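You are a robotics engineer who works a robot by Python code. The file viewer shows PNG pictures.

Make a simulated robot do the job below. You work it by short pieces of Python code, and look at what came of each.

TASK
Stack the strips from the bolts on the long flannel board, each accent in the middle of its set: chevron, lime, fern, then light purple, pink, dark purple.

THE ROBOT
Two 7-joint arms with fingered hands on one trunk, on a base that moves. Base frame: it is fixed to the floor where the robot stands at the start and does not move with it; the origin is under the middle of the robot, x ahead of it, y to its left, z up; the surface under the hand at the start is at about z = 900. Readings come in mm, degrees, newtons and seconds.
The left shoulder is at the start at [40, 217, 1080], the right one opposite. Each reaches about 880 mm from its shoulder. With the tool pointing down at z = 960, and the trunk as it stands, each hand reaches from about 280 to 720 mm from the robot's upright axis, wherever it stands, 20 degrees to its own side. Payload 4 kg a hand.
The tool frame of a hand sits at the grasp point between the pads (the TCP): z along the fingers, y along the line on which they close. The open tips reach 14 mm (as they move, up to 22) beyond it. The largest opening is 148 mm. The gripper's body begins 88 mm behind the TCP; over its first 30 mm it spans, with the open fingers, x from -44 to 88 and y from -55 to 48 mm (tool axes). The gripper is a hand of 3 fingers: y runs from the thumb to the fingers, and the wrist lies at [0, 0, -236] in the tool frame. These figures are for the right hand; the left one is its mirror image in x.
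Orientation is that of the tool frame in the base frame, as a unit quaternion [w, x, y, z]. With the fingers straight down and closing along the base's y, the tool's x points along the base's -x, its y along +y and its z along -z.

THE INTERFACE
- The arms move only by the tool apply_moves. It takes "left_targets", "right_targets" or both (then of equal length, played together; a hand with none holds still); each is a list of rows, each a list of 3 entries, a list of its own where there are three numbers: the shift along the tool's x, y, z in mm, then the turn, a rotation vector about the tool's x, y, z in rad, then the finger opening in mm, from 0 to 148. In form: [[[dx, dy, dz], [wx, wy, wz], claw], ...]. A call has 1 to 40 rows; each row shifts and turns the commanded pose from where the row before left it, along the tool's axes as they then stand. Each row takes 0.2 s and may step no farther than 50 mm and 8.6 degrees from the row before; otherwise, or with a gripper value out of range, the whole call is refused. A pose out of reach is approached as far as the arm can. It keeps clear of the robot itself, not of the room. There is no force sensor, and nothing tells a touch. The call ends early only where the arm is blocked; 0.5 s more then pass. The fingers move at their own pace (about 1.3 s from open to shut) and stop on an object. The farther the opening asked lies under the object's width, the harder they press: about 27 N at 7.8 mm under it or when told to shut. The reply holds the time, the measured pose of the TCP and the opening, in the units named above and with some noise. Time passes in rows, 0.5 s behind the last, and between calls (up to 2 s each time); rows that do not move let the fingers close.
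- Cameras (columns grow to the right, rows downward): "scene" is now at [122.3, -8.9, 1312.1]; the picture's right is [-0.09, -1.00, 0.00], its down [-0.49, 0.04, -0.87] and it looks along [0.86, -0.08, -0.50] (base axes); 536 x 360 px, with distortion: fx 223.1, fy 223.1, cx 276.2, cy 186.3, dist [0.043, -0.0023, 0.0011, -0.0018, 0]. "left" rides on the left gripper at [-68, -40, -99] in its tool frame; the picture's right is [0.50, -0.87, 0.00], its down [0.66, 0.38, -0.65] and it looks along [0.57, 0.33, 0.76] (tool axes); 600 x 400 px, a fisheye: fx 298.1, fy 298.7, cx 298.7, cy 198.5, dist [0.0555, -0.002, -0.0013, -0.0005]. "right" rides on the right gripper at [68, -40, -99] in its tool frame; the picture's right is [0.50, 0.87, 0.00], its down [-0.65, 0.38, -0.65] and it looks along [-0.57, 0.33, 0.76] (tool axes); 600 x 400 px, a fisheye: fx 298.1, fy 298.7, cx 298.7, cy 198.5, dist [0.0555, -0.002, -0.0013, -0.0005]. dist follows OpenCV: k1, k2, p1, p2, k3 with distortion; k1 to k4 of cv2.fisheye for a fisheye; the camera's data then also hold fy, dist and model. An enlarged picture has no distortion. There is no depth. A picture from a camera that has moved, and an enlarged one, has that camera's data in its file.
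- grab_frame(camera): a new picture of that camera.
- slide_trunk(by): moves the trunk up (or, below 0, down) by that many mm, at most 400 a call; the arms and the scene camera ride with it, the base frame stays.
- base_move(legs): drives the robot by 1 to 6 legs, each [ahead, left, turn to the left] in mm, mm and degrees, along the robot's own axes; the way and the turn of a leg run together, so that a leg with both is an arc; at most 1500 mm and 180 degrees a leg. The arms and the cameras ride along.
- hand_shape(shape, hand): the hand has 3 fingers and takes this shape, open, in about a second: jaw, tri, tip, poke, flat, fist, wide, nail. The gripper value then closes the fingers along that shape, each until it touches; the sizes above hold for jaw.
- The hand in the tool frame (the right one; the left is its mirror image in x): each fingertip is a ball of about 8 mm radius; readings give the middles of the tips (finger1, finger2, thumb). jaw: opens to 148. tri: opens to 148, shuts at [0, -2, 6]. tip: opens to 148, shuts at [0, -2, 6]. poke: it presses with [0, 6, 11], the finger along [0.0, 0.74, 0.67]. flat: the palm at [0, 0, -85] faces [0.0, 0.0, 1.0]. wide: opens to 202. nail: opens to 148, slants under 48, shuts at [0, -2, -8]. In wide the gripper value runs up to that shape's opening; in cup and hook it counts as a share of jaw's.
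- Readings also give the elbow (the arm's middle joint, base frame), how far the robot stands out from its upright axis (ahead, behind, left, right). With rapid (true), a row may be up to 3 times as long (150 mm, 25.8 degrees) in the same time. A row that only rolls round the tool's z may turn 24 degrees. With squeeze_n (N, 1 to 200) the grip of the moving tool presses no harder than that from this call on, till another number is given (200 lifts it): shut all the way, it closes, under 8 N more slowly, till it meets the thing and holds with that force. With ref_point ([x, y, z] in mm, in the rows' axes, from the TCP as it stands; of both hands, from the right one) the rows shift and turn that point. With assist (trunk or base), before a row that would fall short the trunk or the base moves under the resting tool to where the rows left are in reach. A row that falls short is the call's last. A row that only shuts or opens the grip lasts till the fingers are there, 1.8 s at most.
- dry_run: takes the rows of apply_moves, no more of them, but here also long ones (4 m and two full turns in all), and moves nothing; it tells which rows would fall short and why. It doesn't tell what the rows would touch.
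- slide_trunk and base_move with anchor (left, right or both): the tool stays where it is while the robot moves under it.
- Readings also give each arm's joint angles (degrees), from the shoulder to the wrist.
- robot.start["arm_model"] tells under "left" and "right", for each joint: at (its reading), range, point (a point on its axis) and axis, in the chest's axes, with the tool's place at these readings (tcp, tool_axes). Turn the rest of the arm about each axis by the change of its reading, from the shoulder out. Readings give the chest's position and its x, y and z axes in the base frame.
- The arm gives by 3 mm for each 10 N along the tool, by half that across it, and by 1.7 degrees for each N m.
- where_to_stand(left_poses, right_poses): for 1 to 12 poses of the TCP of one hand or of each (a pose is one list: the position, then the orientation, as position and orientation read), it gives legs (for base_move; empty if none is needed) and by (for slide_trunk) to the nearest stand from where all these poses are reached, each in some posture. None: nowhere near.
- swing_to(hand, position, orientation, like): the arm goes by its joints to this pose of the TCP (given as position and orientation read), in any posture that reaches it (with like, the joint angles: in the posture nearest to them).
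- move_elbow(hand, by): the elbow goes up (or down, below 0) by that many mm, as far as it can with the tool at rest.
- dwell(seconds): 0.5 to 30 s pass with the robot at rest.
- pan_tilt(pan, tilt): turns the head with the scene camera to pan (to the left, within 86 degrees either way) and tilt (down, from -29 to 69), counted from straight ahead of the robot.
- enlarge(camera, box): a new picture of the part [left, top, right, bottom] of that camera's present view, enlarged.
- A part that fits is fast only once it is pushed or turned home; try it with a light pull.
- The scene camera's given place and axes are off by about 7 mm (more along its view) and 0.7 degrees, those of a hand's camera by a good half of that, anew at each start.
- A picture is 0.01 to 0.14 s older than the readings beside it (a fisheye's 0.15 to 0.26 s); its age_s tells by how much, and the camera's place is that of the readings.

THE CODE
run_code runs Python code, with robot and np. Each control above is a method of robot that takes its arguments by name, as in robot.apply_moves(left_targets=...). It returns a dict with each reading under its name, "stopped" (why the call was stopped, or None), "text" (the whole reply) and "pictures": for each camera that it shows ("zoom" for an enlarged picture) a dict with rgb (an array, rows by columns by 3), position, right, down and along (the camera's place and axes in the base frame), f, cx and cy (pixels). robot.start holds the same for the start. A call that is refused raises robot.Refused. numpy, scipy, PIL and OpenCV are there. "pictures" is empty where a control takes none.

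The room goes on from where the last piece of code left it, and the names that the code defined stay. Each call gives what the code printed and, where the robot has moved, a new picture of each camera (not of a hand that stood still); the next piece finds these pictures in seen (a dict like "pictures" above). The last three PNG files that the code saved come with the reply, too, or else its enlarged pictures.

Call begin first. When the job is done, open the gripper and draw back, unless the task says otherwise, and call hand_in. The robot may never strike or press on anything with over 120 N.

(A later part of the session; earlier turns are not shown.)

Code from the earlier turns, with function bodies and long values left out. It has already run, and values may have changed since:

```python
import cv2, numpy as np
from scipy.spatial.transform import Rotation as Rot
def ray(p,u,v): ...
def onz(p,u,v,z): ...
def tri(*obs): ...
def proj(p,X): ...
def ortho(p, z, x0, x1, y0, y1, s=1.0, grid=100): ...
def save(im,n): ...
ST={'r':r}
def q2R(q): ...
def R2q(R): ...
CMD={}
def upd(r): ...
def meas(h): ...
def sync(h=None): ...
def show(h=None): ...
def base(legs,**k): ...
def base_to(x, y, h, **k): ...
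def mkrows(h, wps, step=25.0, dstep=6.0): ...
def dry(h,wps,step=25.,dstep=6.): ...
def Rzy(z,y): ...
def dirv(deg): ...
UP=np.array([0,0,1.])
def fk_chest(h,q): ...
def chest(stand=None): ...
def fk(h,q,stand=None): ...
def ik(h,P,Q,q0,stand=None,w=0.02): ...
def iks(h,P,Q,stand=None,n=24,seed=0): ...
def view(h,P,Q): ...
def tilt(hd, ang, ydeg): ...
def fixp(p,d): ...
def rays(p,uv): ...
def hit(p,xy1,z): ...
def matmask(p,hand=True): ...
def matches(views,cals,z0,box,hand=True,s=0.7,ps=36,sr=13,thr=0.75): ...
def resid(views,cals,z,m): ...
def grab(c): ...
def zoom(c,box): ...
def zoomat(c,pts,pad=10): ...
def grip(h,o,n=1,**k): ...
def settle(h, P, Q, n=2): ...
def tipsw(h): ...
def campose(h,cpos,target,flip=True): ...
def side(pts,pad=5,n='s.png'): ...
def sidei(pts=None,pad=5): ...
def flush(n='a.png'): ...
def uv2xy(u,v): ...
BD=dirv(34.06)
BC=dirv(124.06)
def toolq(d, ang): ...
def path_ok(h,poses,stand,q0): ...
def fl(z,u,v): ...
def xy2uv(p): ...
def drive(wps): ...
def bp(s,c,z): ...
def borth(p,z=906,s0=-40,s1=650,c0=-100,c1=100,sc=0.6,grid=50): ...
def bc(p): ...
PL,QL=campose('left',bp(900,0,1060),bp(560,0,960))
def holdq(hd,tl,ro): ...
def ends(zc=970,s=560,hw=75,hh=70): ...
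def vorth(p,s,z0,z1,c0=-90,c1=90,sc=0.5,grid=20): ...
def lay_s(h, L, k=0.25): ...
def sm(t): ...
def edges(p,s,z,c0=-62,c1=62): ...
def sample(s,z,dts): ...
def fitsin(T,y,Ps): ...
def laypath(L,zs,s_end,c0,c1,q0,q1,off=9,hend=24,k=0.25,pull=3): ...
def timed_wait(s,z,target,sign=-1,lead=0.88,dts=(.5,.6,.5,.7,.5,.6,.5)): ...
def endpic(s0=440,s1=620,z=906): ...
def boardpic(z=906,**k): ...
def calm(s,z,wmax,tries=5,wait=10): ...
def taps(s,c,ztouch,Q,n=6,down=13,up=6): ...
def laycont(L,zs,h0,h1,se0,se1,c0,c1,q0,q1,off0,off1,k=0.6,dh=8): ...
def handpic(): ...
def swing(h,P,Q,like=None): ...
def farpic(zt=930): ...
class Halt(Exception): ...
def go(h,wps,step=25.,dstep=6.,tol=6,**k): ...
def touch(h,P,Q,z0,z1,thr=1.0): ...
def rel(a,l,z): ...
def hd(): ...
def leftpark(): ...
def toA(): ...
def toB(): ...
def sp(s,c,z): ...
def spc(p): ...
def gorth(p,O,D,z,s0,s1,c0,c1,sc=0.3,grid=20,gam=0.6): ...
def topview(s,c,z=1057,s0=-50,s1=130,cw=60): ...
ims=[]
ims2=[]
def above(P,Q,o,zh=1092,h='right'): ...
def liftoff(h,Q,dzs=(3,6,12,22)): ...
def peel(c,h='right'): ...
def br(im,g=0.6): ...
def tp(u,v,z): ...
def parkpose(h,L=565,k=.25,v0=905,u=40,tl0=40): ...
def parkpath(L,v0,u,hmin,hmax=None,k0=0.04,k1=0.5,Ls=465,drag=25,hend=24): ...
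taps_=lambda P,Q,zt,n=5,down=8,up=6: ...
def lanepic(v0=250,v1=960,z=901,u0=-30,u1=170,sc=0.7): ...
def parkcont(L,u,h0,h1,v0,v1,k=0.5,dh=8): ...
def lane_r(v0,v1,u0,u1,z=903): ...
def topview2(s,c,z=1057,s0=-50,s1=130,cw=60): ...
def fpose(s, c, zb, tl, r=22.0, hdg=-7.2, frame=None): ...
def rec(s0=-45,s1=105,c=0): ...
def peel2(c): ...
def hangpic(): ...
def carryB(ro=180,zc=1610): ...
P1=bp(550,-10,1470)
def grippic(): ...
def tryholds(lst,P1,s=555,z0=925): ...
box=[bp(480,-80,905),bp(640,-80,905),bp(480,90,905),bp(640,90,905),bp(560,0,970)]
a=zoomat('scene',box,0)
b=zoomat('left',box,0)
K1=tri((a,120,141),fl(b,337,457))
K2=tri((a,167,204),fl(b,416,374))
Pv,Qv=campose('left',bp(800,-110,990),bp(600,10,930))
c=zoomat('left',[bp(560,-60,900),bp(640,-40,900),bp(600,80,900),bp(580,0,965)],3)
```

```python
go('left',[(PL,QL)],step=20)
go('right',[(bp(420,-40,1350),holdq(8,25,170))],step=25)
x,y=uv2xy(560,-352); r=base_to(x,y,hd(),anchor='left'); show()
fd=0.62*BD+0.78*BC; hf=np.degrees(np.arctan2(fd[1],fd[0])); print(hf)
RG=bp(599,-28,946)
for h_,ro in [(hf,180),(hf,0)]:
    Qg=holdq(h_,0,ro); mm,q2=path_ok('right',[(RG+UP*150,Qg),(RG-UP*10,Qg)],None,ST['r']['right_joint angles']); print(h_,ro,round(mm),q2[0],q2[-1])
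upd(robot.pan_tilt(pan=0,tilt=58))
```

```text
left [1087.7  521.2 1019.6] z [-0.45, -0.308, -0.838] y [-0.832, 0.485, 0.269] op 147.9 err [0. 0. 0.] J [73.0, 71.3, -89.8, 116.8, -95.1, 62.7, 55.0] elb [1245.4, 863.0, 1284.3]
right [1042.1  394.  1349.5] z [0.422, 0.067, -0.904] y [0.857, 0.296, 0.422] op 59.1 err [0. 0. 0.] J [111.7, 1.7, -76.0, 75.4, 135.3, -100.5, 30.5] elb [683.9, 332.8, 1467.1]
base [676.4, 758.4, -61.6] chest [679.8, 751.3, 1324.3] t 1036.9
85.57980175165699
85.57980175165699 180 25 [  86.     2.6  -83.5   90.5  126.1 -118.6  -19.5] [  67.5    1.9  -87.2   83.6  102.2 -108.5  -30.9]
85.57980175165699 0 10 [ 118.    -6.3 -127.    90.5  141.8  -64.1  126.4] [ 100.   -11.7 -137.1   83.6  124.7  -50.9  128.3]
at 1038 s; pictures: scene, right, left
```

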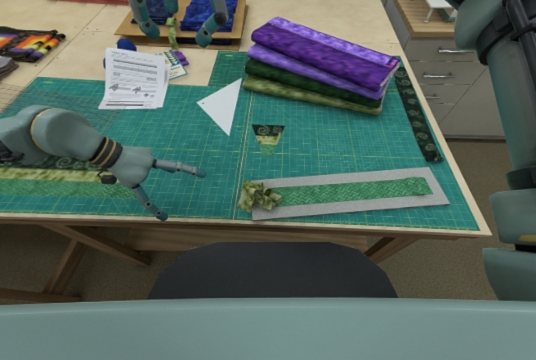

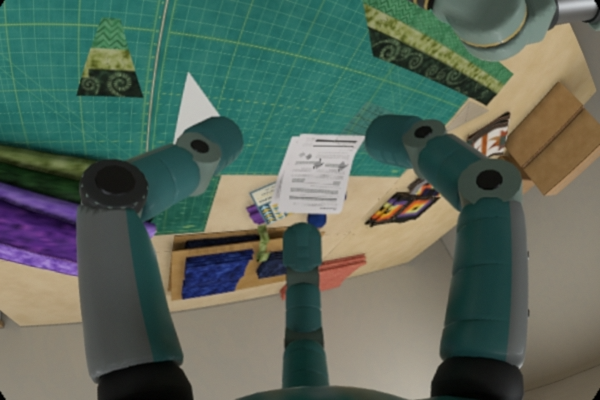

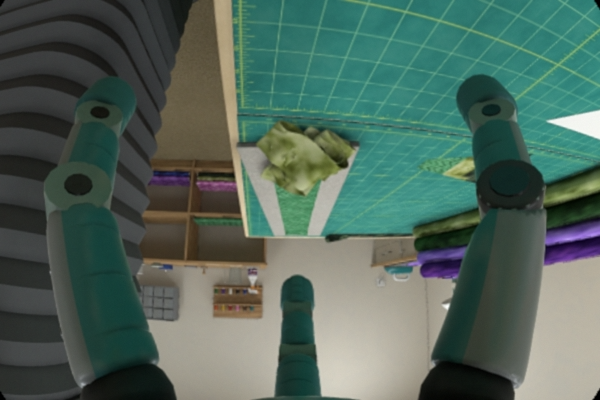

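```python
Qg=holdq(hf,0,180); Ph=bp(480,-60,1250)
q,e,m_=ik('right',Ph,Qg,[100,10,-90,85,-115,110,90]); print(q,e,m_)
swing('right',Ph,Qg,like=q); show('right')
go('right',[(RG+UP*110,Qg,40)],step=20); grip('right',40,2); go('right',[(RG+UP*45,Qg)],step=12); settle('right',RG+UP*45,Qg)
box=[bp(540,-90,905),bp(660,-90,905),bp(540,70,905),bp(660,70,905),bp(590,-30,1000)]
def heappic():
    a=zoomat('scene',box,0); b=zoomat('left',box,0); c=zoom('right',[160,50,480,274])
    return np.hstack([br(cv2.resize(b['rgb'][::-1,::-1],(400,400)),.8),np.vstack([br(cv2.resize(a['rgb'],(300,200)),.8),br(cv2.resize(c['rgb'],(300,200)),.8)])])
save(cv2.resize(heappic(),None,fx=1.5,fy=1.5),'a.png')
```

```text
[ 110.8   17.2  -91.9   87.7 -109.3  116.6   65. ] 0.009031067254000495 40.205366832077615
right [ 873.1  301.6 1249.2] z [-0.002, 0.004, -1.0] y [0.076, 0.997, 0.004] op 58.8 err [0. 0. 0.] J [111.4, 17.5, -92.0, 88.4, -108.5, 116.4, 65.6] elb [590.8, 287.9, 1453.3]
base [676.3, 758.3, -61.6] chest [679.3, 751.5, 1323.7] t 1044.8
at 1051 s; pictures: scene, right, a.png
```

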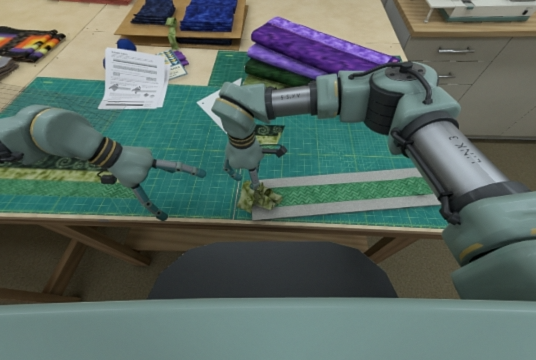

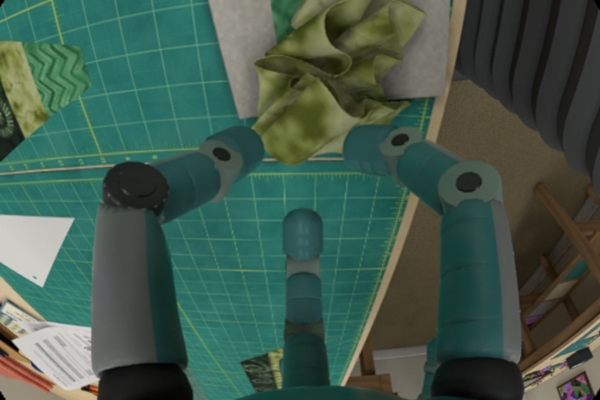

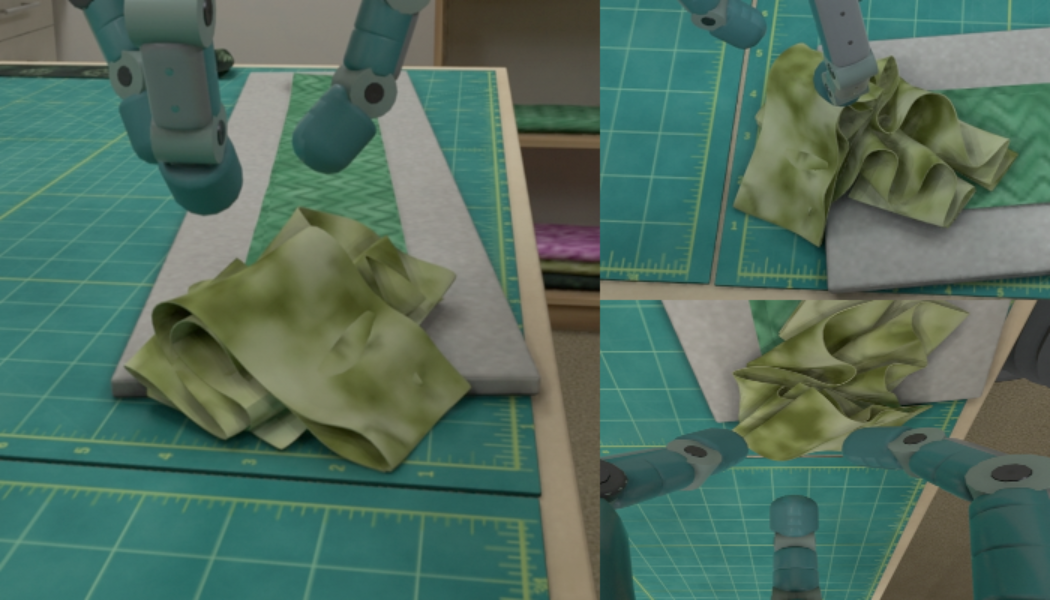

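```python
go('right',[(RG+UP*90+BD*20-BC*40,Qg,110)],step=20); robot.dwell(seconds=.5)
box=[bp(550,-70,905),bp(655,-70,905),bp(550,55,905),bp(655,55,905),bp(590,-30,960)]
a=zoomat('scene',box,0); b=zoomat('left',box,0); c=zoomat('right',box,0)
save(br(a['rgb'],.8),'a.png'); save(br(b['rgb'][::-1,::-1],.8),'b.png'); save(br(c['rgb'],.8),'c.png')
```

```text
at 1053 s; pictures: scene, right, a.png, b.png, c.png
```

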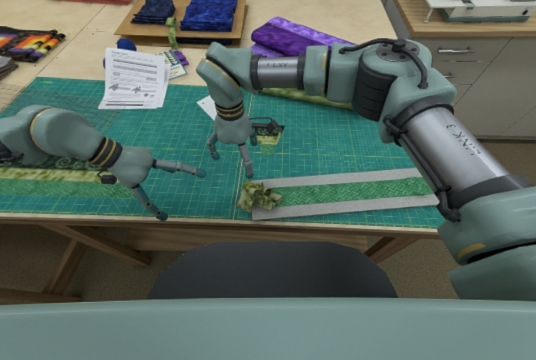

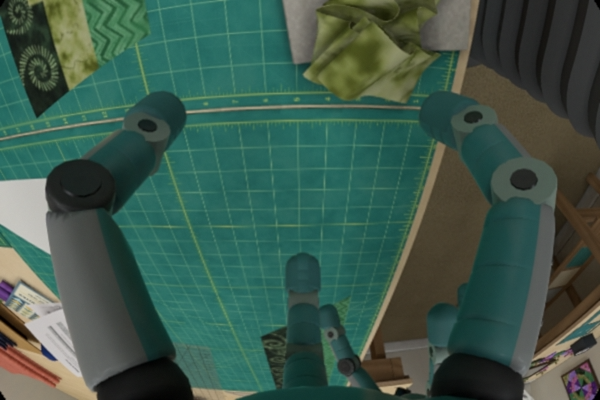

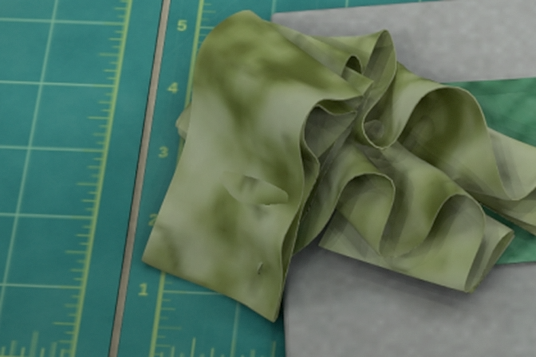

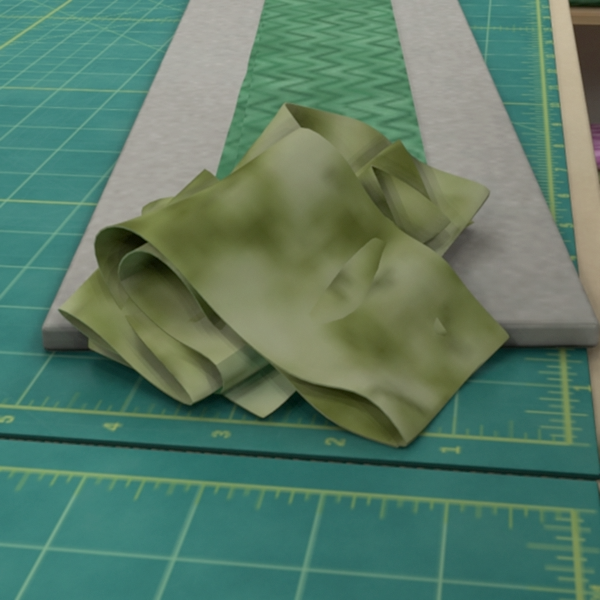

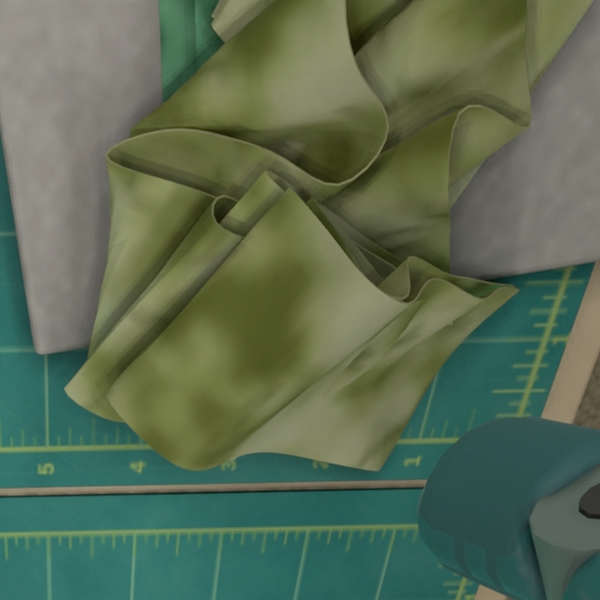

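```python
r1=tri((a,318,104),fl(b,308,128),(c,403,301)); r2=tri((a,203,42),fl(b,125,228),(c,200,470)); print(r1[1],r2[1],bc(r1[0]),bc(r2[0]),np.linalg.norm(r1[0]-r2[0]))
r3=tri((a,360,97),(c,290,188)); r4=tri((a,250,10),(c,105,393)); print(bc(r3[0]),r3[1],bc(r4[0]),r4[1])
r5=tri((a,386,30),(c,108,155),fl(b,207,170)); print(bc(r5[0]),r5[1])
```

```text
[2.4, 3.4, 3.5] [3.0, 6.5, 4.0] [584.8  -2.1 958.5] [619.5 -39.9 944.1] 53.30806809031517
[569.6 -15.6 936.6] [0.1, 0.1] [603.8 -55.2 932.3] [0.3, 0.3]
[558.8 -41.5 936.2] [1.1, 8.4, 7.9]
at 1053 s; pictures: none, as the robot has not moved
```

```python
RG=bp(600,-25,942); Qg=holdq(34+41,0,180)
go('right',[(RG+UP*60,Qg,44)],step=15); grip('right',44,2); go('right',[(RG+UP*40,Qg)]); settle('right',RG+UP*40,Qg)
box=[bp(540,-90,905),bp(660,-90,905),bp(540,70,905),bp(660,70,905),bp(590,-30,1020)]
go('right',[(RG,Qg)],step=5); o=[heappic()]
r=grip('right',0,8,squeeze_n=6); print(r['right_opening'],r['right_fingertips']); r=grip('right',0,5); print(r['right_opening'],r['right_fingertips']); o.append(heappic())
go('right',[(RG+UP*60,Qg)],step=6); print(ST['r']['right_opening'],ST['r']['right_fingertips']); o.append(heappic())
save(np.vstack(o),'a.png')
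```

```text
0.0 [[9.8, 8.7, 7.4], [-10.9, 6.1, 6.8], [0.7, -6.2, 6.9]]
0.0 [[9.8, 8.7, 7.4], [-10.9, 6.1, 6.8], [0.8, -6.0, 6.9]]
0.0 [[9.8, 8.7, 7.4], [-10.9, 6.1, 6.8], [0.8, -6.0, 6.9]]
at 1065 s; pictures: scene, right, a.png
```

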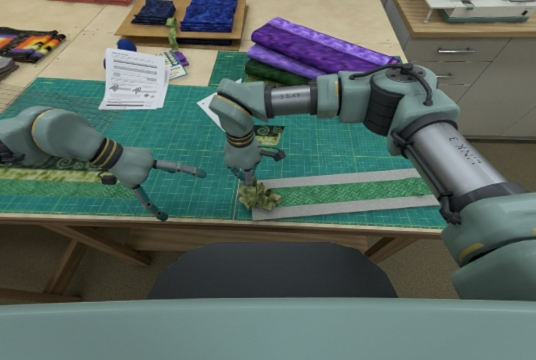

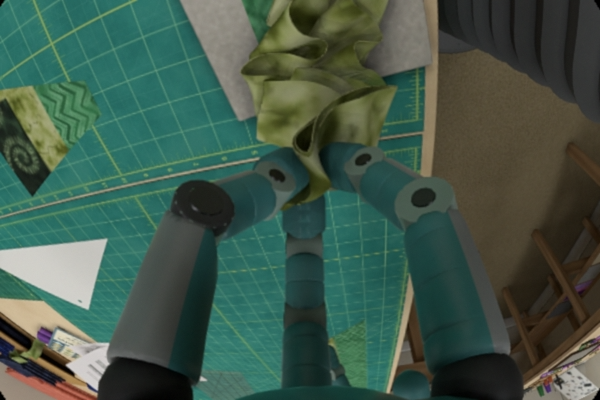

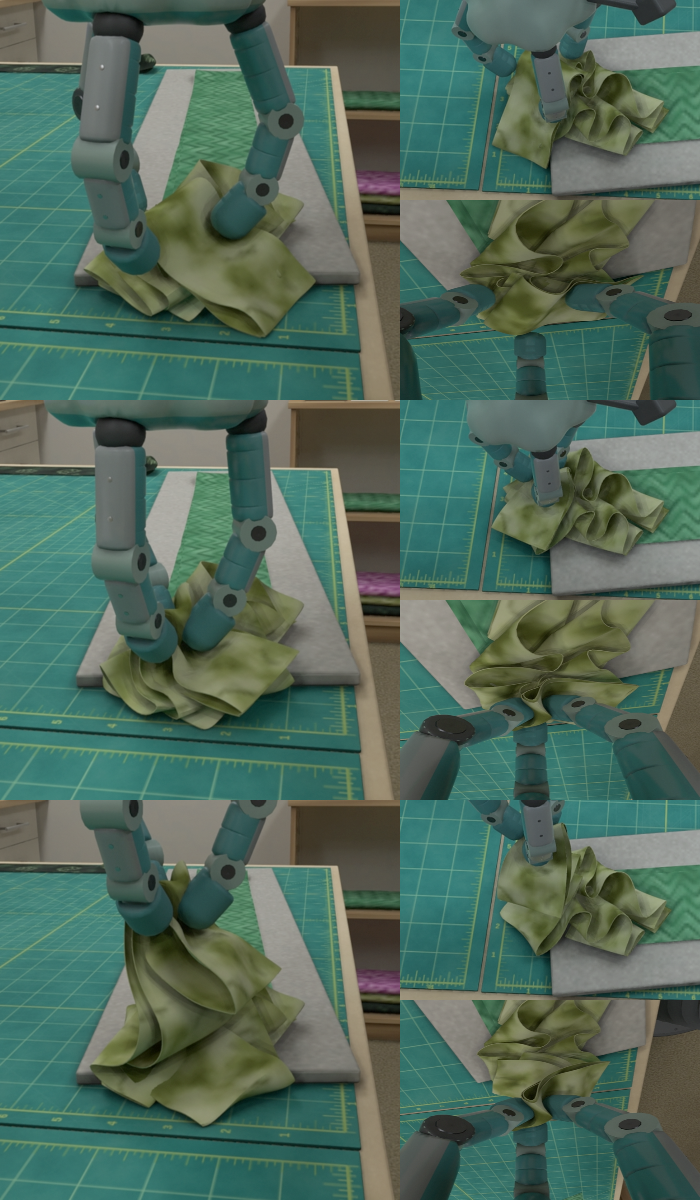

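```python
W=[(bp(585,-20,1200),Qg),(bp(560,-20,1330),Qg)]
go('right',W,step=8); print(ST['r']['right_fingertips']); upd(robot.pan_tilt(pan=0,tilt=42))
def wholepic():
    p=meas('right')[0]; a=zoomat('scene',[p+BD*90+UP*40,p-BD*90+UP*40,np.r_[p[:2],895]+BD*100,np.r_[p[:2],895]-BD*100],3); return br(a['rgb'],.8)
a1=wholepic()
try:
    go('right',[(bp(500,-20,1440),Qg)],step=8)
except Halt as e_: print(e_)
robot.dwell(seconds=1); a2=wholepic(); save(np.vstack([a1,a2]),'a.png'); show('right'); print(ST['r']['right_fingertips'])
```

```text
[[9.8, 8.7, 7.4], [-10.9, 6.1, 6.8], [0.8, -6.0, 6.9]]
right [ 870.8  348.8 1437.4] z [0.0, 0.002, -1.0] y [0.26, 0.966, 0.002] op 0.0 err [ 2.4  1.8 -2.6] J [133.3, 9.5, -94.7, 68.5, -101.9, 136.5, 55.5] elb [603.2, 367.0, 1573.4]
base [676.3, 758.3, -61.6] chest [678.3, 752.2, 1327.1] t 1080.2
[[9.8, 8.7, 7.4], [-10.9, 6.1, 6.8], [0.8, -6.0, 6.9]]
at 1081 s; pictures: scene, right, a.png
```

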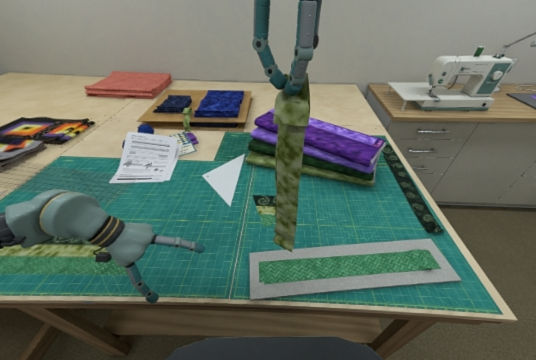

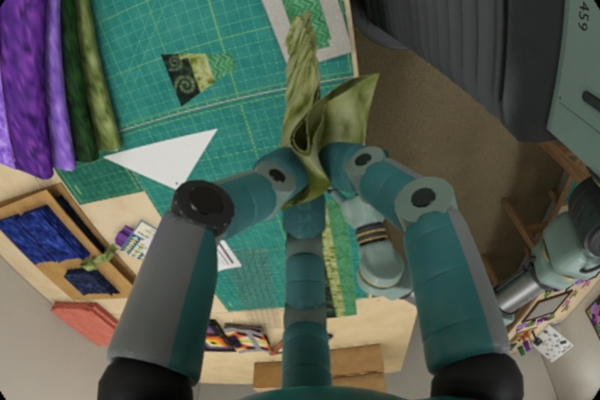

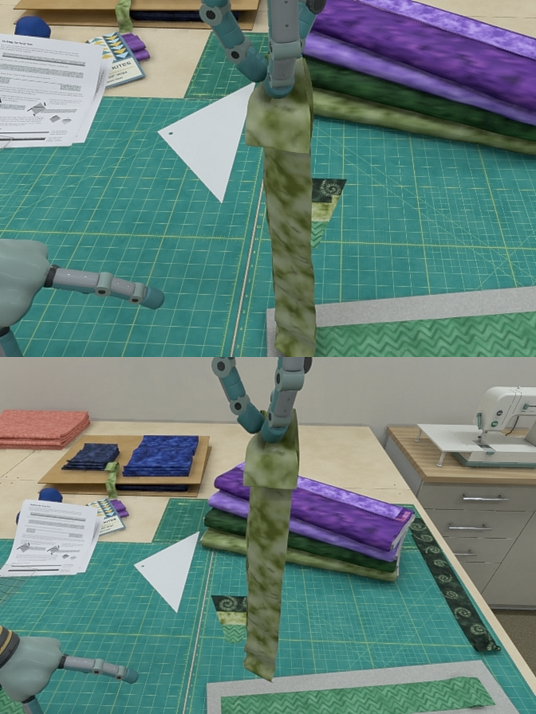

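```python
p=meas('right')[0]
a=zoomat('scene',[p+BD*60+UP*10,p-BD*60-UP*120+BC*50],2); b=zoomat('scene',[p+BD*70-UP*250,p-BD*70-UP*490],2); c=zoomat('left',[p+BC*60-UP*330,p-BC*60-UP*490],2)
save(np.vstack([br(a['rgb'],.8),br(b['rgb'],.8)]),'a.png'); save(br(c['rgb'][::-1,::-1],.8),'b.png'); save(br(zoom('right',[240,20,420,220])['rgb'],.8),'c.png')
```

```text
at 1081 s; pictures: a.png, b.png, c.png
```

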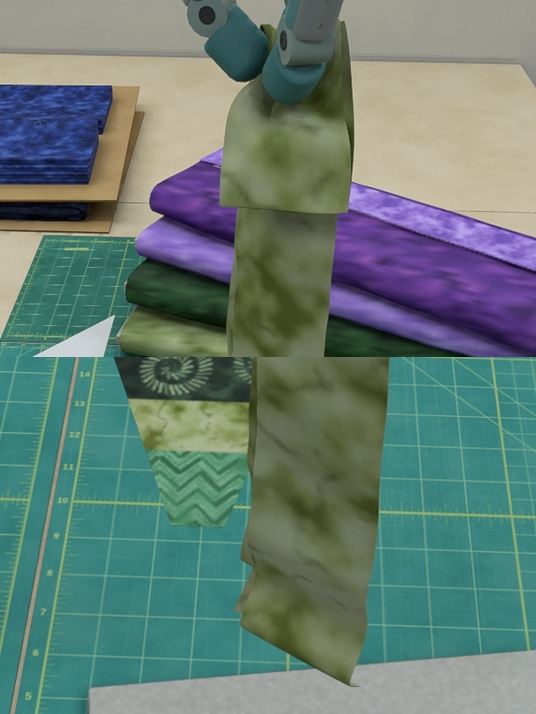

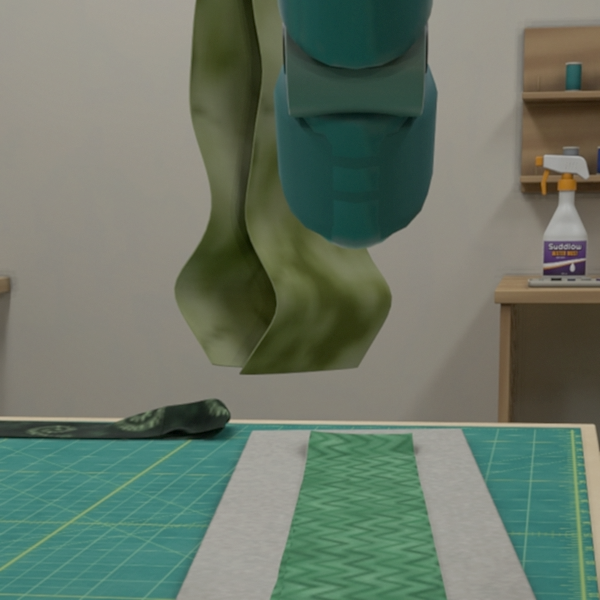

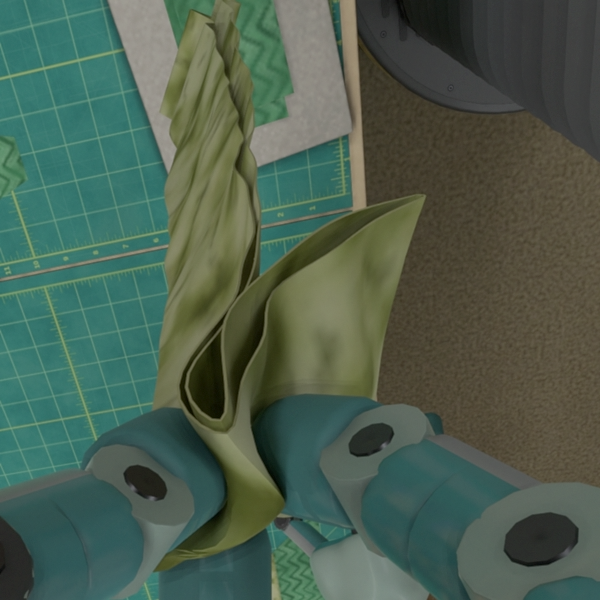

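```python
def limepose(h,L=462,k=.4,s0=555,c=-128):
    t=np.clip((L-h-60)/(L-90),0,1)
    return (bp(s0-lay_s(h,L,k),c,900.4+h),holdq(195+19*t,40*t,180))
for u in (400,460,520):
    st=(*uv2xy(u,-352),-61.5,1327)
    mm,q2=path_ok('right',[limepose(h) for h in (490,440,380,300,200,100,25)],st,[125,10,-90,70,-100,130,-60]); print(u,round(mm),q2[0],q2[-1])
```

```text
400 -51 [ 120.9  -20.   -90.    29.5 -103.9  112.3  -59.7] [  79.5    8.4 -121.6   51.5 -139.9  103.   -75.2]
460 -30 [ 120.9  -20.   -90.    22.6 -114.5  127.8  -75.3] [  76.8   17.9 -112.1   56.9 -151.8  106.1  -79.7]
520 -11 [ 120.7  -20.   -93.1   14.3 -125.4  143.3  -94.9] [  76.1   24.9 -109.9   59.1 -154.   103.3  -81.9]
at 1081 s; pictures: none, as the robot has not moved
```

```python
def limepose(h,L=462,k=.4,s0=510,c=-125):
    t=np.clip((L-h-60)/(L-90),0,1); lean=Rot.from_rotvec(np.cross([0,0,-1.],-BC)*np.radians(18*(1-t)))
    return (bp(s0-lay_s(h,L,k),c,900.4+h),lean*holdq(195+19*t,32*t,180))
for u in (400,440,480):
    st=(*uv2xy(u,-340),-61.5,1327)
    mm,q2=path_ok('right',[limepose(h) for h in (485,440,380,300,200,100,25)],st,[125,10,-90,70,-100,130,-60]); print(u,round(mm),q2[0],q2[-1])
```

```text
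400 3 [ 122.6  -20.   -90.4   34.2 -116.7  118.5  -61.1] [  82.4   19.6 -119.9   62.3 -135.    95.3  -72.8]
440 12 [ 124.   -11.5  -93.7   47.6 -111.1  115.6  -55.2] [  84.2   23.1 -124.1   63.7 -131.3   90.2  -72.3]
480 19 [ 123.7   -3.6  -92.2   58.5 -112.2  115.3  -51.9] [  83.8   27.6 -123.    63.9 -132.8   88.6  -74.8]
at 1081 s; pictures: none, as the robot has not moved
```

```python
P0,Q0=limepose(490)
go('right',[(bp(520,-60,1420),holdq(135,0,180)),(bp(560,-120,1400),Q0)],step=8,dstep=4)
x,y=uv2xy(470,-342); r=base_to(x,y,hd(),anchor='left'); go('right',[(P0,Q0)],step=5); upd(robot.pan_tilt(pan=-5,tilt=45)); robot.dwell(seconds=2); print(ST['r']['right_fingertips'])
a1=wholepic()
W=[(P0-BD*12-UP*12,Q0,None,1),(P0-BD*24-UP*22,Q0,None,1),(P0-BD*36-UP*32,Q0,None,1)]+[(*limepose(h),None,1) for h in np.arange(448,150,-7.)]
go('right',W); 
def lanepicB(z=901):
    a=zoomat('scene',[bp(-60,-200,z),bp(-60,-50,z),bp(600,-200,z),bp(600,-50,z)],2); return borth(a,z,-60,600,-200,-50)
save(a1,'a.png'); save(lanepicB(),'b.png')
```

```text
[[9.2, 9.0, 8.0], [-10.2, 7.3, 6.0], [0.8, -6.0, 6.9]]
at 1107 s; pictures: scene, right, a.png, b.png
```

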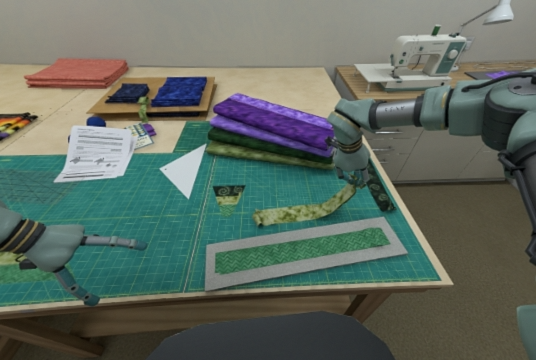

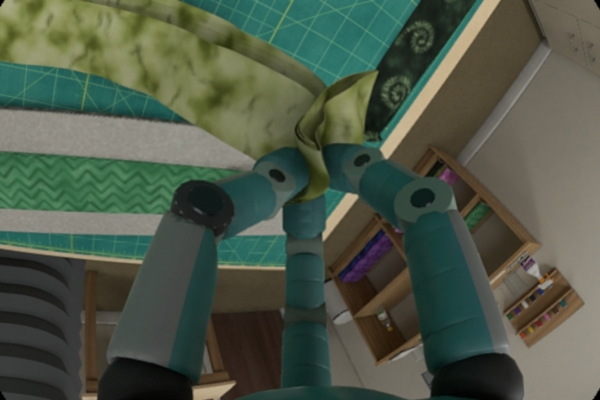

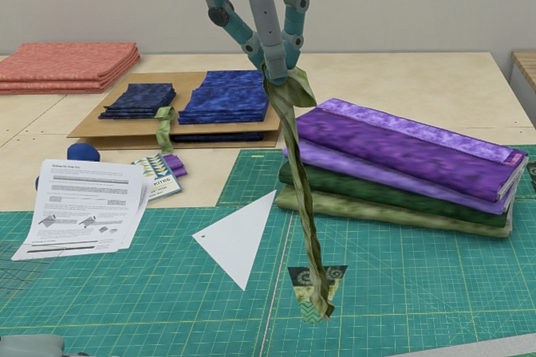

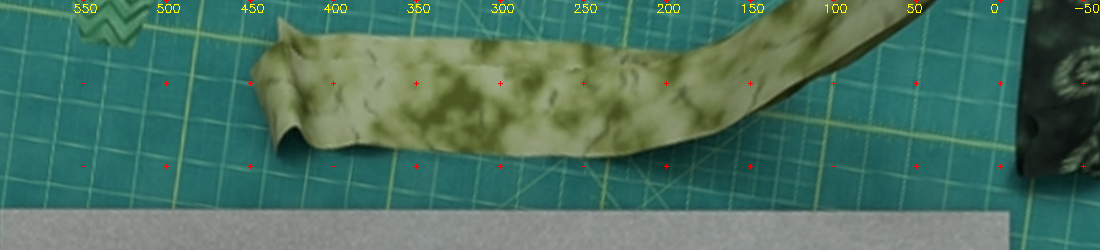

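```python
go('right',[limepose(h) for h in (220,300,380,440,490)],step=14)
def limepose(h,L=462,k=.5,s0=570,c=-120):
    t=np.clip((L-h-60)/(L-90),0,1); lean=Rot.from_rotvec(np.cross([0,0,-1.],-BC)*np.radians(24*(1-t)))
    return (bp(s0-lay_s(h,L,k),c,900.4+h),lean*holdq(200+14*t,32*t,180))
x,y=uv2xy(530,-342); r=base_to(x,y,hd(),anchor='left')
P0,Q0=limepose(490); P0=P0+BD*45; go('right',[(P0,Q0)],step=5); robot.dwell(seconds=2)
p=meas('right')[0]; b=zoomat('scene',[p+BD*70-UP*380,p-BD*70-UP*500],2); c=zoomat('left',[p+BC*60-UP*380,p-BC*60-UP*500],2)
save(br(b['rgb'],.8),'a.png'); save(br(c['rgb'][::-1,::-1],.8),'b.png'); print(bc(p))
```

```text
[ 614.1 -118.7 1389.7]
at 1123 s; pictures: scene, right, a.png, b.png
```

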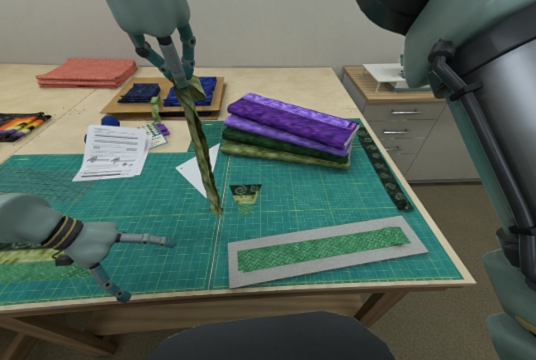

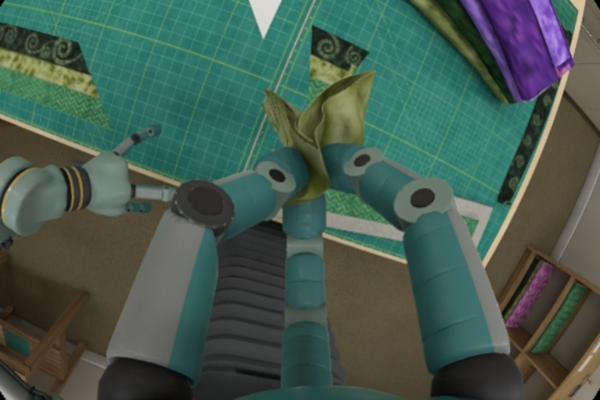

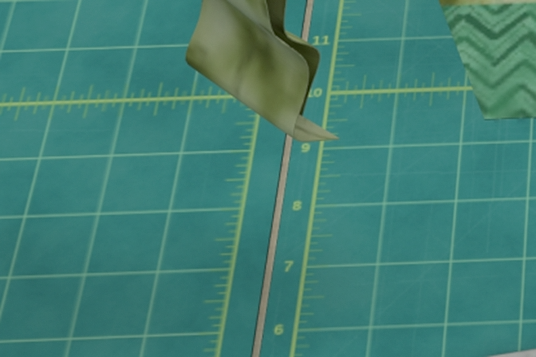

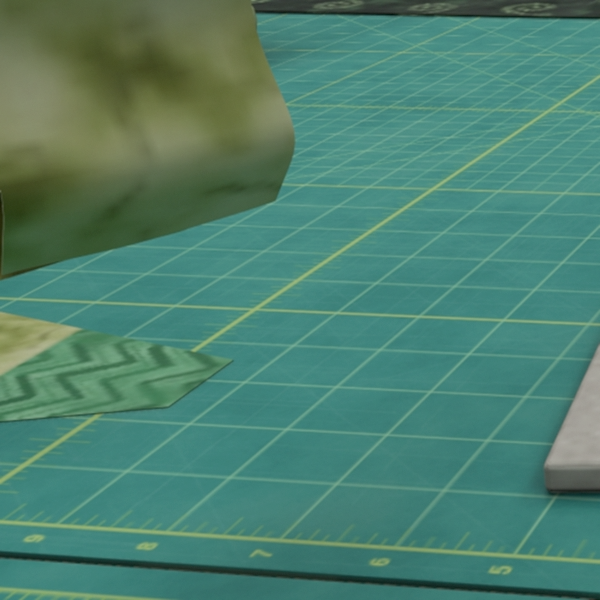

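```python
t1=tri((b,291,135),fl(c,277,200)); t2=tri((b,186,60),fl(c,2,277)); print(bc(t1[0]),t1[1],bc(t2[0]),t2[1])
PLv,QLv=campose('left',bp(900,-110,1010),bp(600,-120,930)); go('left',[(PLv,QLv)],step=20)
P0=P0+BC*28; go('right',[(P0,Q0)],step=2.5); robot.dwell(seconds=2)
def endB(s=610,c=-125):
    bx=[bp(s-60,c-45,898),bp(s+50,c+45,898),bp(s-60,c+45,898),bp(s+50,c-45,898),bp(s,c,965)]
    b=zoomat('scene',bx,0); c_=zoomat('left',bx,0); return np.hstack([br(cv2.resize(c_['rgb'][::-1,::-1],(357,357)),.8),br(b['rgb'],.8)])
save(endB(),'a.png')
```

```text
[ 609.9 -120.   973.8] [1.5, 1.5] [ 643.7 -158.4  970.6] [3.4, 3.4]
at 1130 s; pictures: scene, right, left, a.png
```

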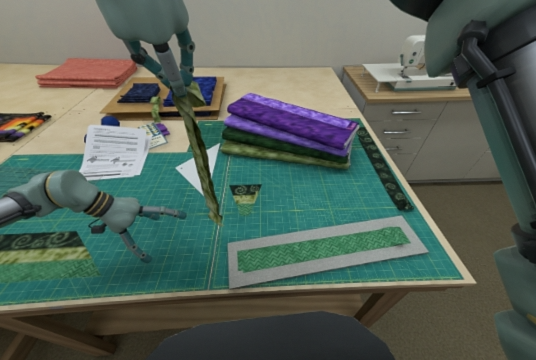

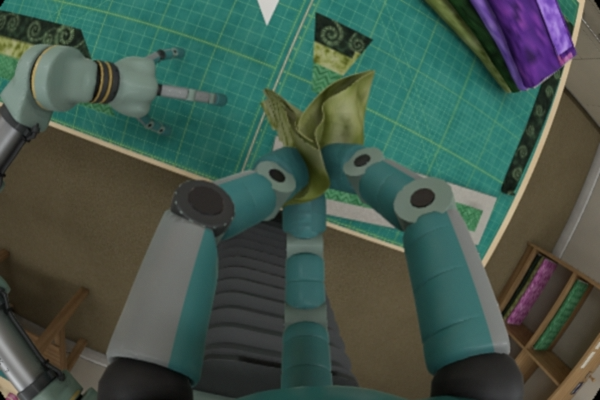

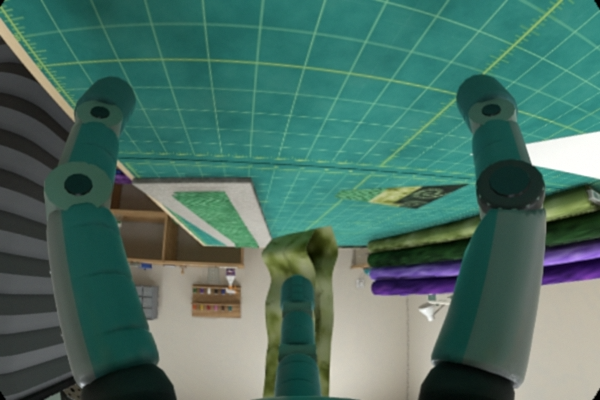

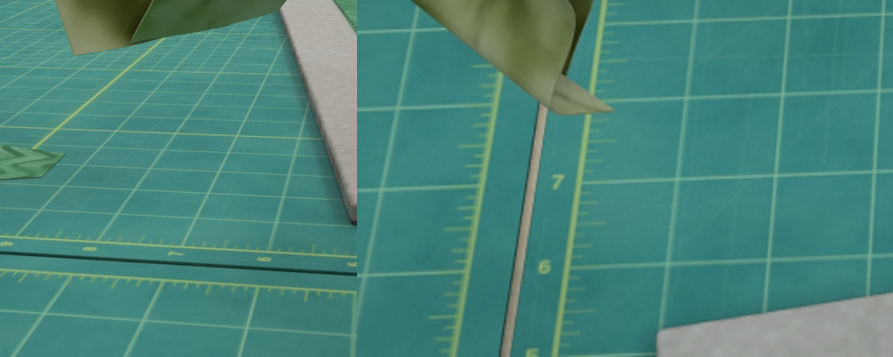

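```python
def limeq(t,hd0=168):
    lean=Rot.from_rotvec(np.cross([0,0,-1.],-BC)*np.radians(24*(1-t))); return lean*holdq(hd0+(214-hd0)*t,32*t,180)
Pn=bp(630,-95,1335); go('right',[(Pn,limeq(0))],step=4,dstep=2); robot.dwell(seconds=2); o=[endB(630)]
go('right',[(bp(615,-95,1318),limeq(0),None,5),(bp(560,-95,1314),limeq(0),None,10)]); robot.dwell(seconds=1); o.append(endB(590))
save(np.vstack(o),'a.png')
```

```text
at 1141 s; pictures: scene, right, a.png
```

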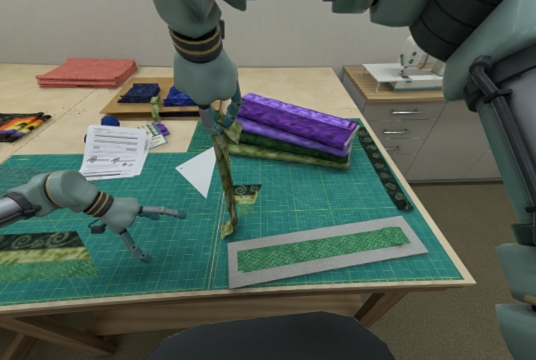

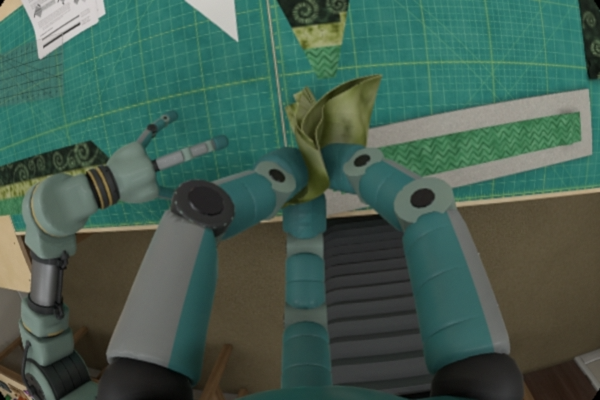

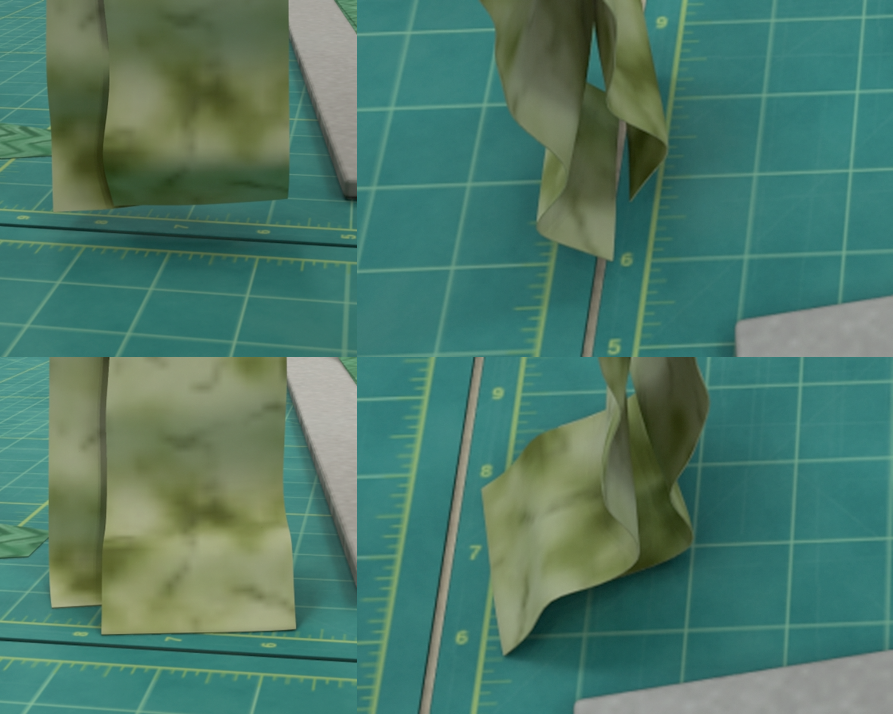

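```python
def limepose(h,L=428,k=.5):
    t=np.clip((L-h-20)/(L-50),0,1)
    return (bp(612-25*t-lay_s(h,L,k),-97-33*t,900.4+h),limeq(t))
W=[(*limepose(h),None,1) for h in np.r_[np.arange(406,70,-7.),np.arange(70,25,-4.)]]; print(bc(W[0][0]),bc(W[-1][0]))
go('right',W); o=[handpic()]
r=grip('right',34,3,squeeze_n=200); o.append(handpic()); p=CMD['right'][0]
go('right',[(p+UP*50,None),(p+UP*120+BD*40-BC*30,holdq(214,0,180),120)],step=10); robot.dwell(seconds=.5)
save(np.vstack(o),'a.png'); save(lanepicB(),'b.png')
```

```text
[ 557.2  -97.2 1306.4] [ 162.9 -130.   926.4]
at 1161 s; pictures: scene, right, a.png, b.png
```

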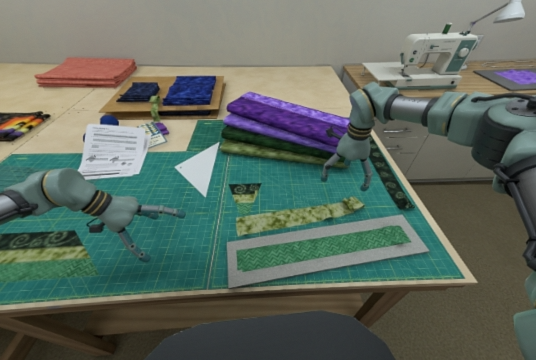

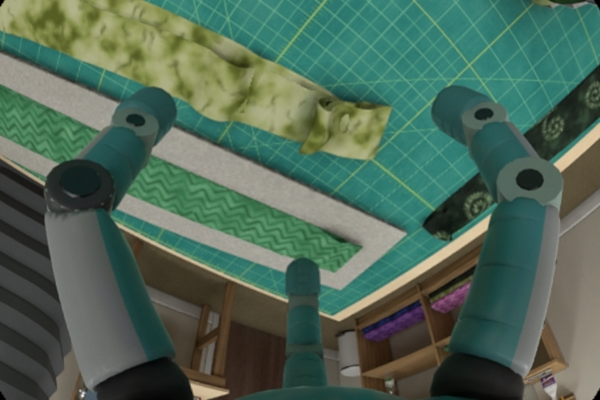

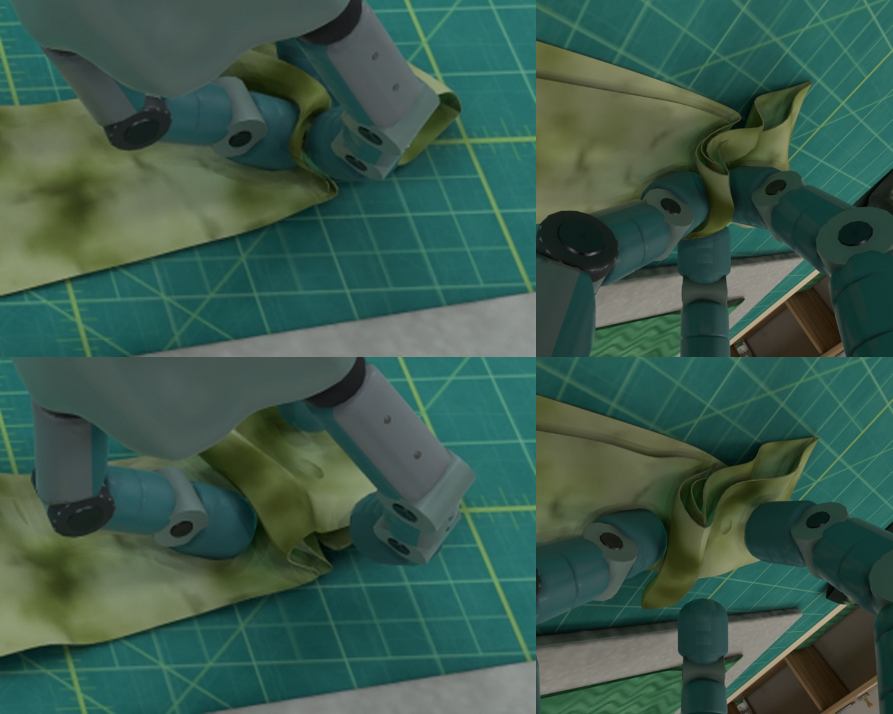

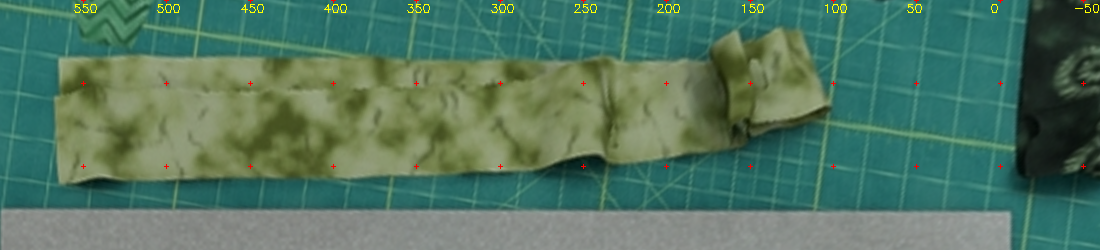

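```python
go('right',[(bp(90,-190,1010),holdq(214,0,180),148)],step=15); robot.dwell(seconds=.5)
box=[bp(85,-195,900),bp(200,-195,900),bp(85,-95,900),bp(200,-95,900),bp(150,-140,935)]
a=zoomat('scene',box,0); c=zoomat('right',box,0); save(br(a['rgb'],.8),'a.png'); save(br(c['rgb'],.8),'c.png')
```

```text
at 1164 s; pictures: scene, right, a.png, c.png
```

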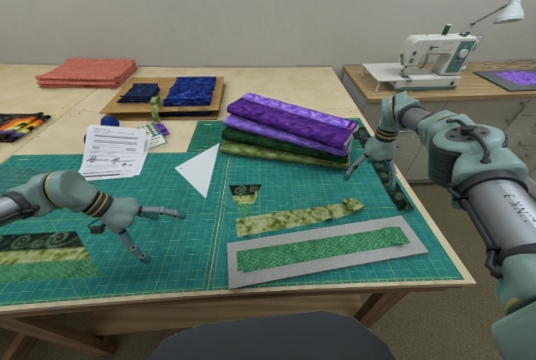

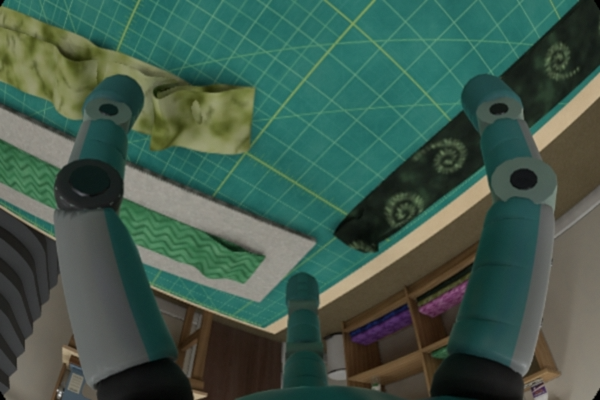

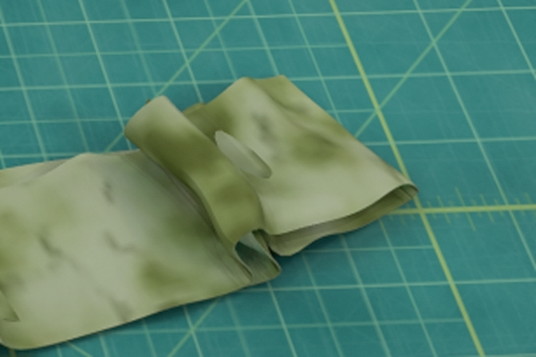

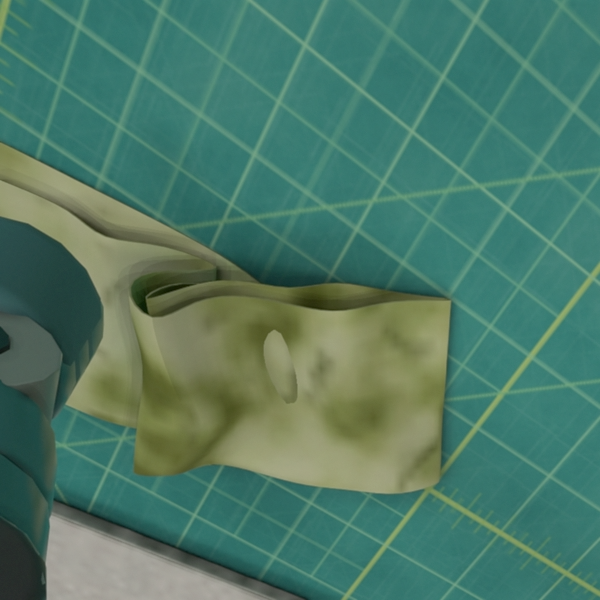

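```python
for nm,u,v in [('crease -c',(283,76),(450,298)),('crease +c',(417,190),(437,487)),('spot',(243,154),(281,367)),('ridge -c',(160,97),(152,315)),('ridge +c',(262,215),(135,473))]:
    t_=tri((a,*u),(c,*v)); print(nm,bc(t_[0]),t_[1])
```

```text
crease -c [ 120.2 -181.   901.1] [0.0, 0.0]
crease +c [ 102.  -131.3  903.7] [1.1, 1.1]
spot [ 150.3 -147.7  910.7] [0.1, 0.1]
ridge -c [ 176.1 -156.5  930.5] [0.2, 0.2]
ridge +c [ 169.  -112.3  930.9] [2.6, 2.6]
at 1164 s; pictures: none, as the robot has not moved
```

```python
def mkframe(O,hdg):
    O=np.array([O[0],O[1],0.]); D=dirv(hdg); C_=dirv(hdg+90)
    return (lambda s,c,z: O+D*s+C_*c+UP*z),(lambda p: np.array([(np.array(p)-O)@D,(np.array(p)-O)@C_,p[2]])),O,D
F,Fi,FO,FD=mkframe(bp(111,-156,0),54); FH=54
def fp(s,c,zb,tl,r=22.): return fpose(s,c,zb,tl,r,FH,F)
def rec2(z=910):
    bx=[F(-25,-40,z-10),F(-25,40,z-10),F(80,-40,z-10),F(80,40,z-10),F(20,0,z+35)]
    a=zoomat('scene',bx,0); c=zoom('right',[190,70,450,243])
    ims.append(br(cv2.resize(a['rgb'],(480,320)),.75)); ims2.append(br(cv2.resize(c['rgb'],(480,320)),.75)); return a,c
x,y=uv2xy(420,-342); go('right',[(bp(100,-190,1060),None)]); r=base_to(x,y,hd(),anchor='both'); upd(robot.pan_tilt(pan=-15,tilt=45))
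go('right',[(F(0,0,1040),holdq(134,0,180),60),(F(0,0,1010),holdq(54,-20,180),40)],step=15,dstep=7); show('right')
Pf,Qf=fp(17,0,911,-20); above(Pf,Qf,28,zh=Pf[2]+22)
zt=touch('right',Pf,Qf,round(Pf[2])+5,Pf[2]-4,thr=1.0); print([Fi(t_) for t_ in tipsw('right')]); rec2()
dzf=zt-Pf[2]
go('right',[fp(46,0,911+dzf,-20)],step=3); print(meas('right')[0]-CMD['right'][0],[Fi(t_) for t_ in tipsw('right')]); rec2()
flush()
```

```text
right [ 621.1   15.  1010.2] z [-0.196, -0.28, -0.94] y [0.551, 0.761, -0.342] op 39.0 err [-1.2 -1.4  0.2] J [88.4, 28.3, -104.9, 74.6, -136.3, 98.2, 84.5] elb [412.2, 183.3, 1305.8]
base [553.1, 686.3, -61.5] chest [557.0, 685.5, 1324.5] t 1175.8
tips [[19.1, 11.3, 6.5], [-18.6, 10.2, 6.0], [-0.6, -22.3, 5.4]]
925.0 0.3; 924.0 0.9; 923.0 0.6; 922.0 -0.8; 921.0 0.1; 920.0 0.6; 919.0 1.3; 
[array([ 16.6,  19.6, 911.2]), array([ 16.6, -17.9, 911.3]), array([-13.6,   0.3, 922.9])]
[-0.8 -1.1  1.6] [array([ 45. ,  18.6, 911. ]), array([ 45.6, -19.5, 911.2]), array([ 13.5,  -0.6, 923.3])]
at 1186 s; pictures: scene, right, a.png
```

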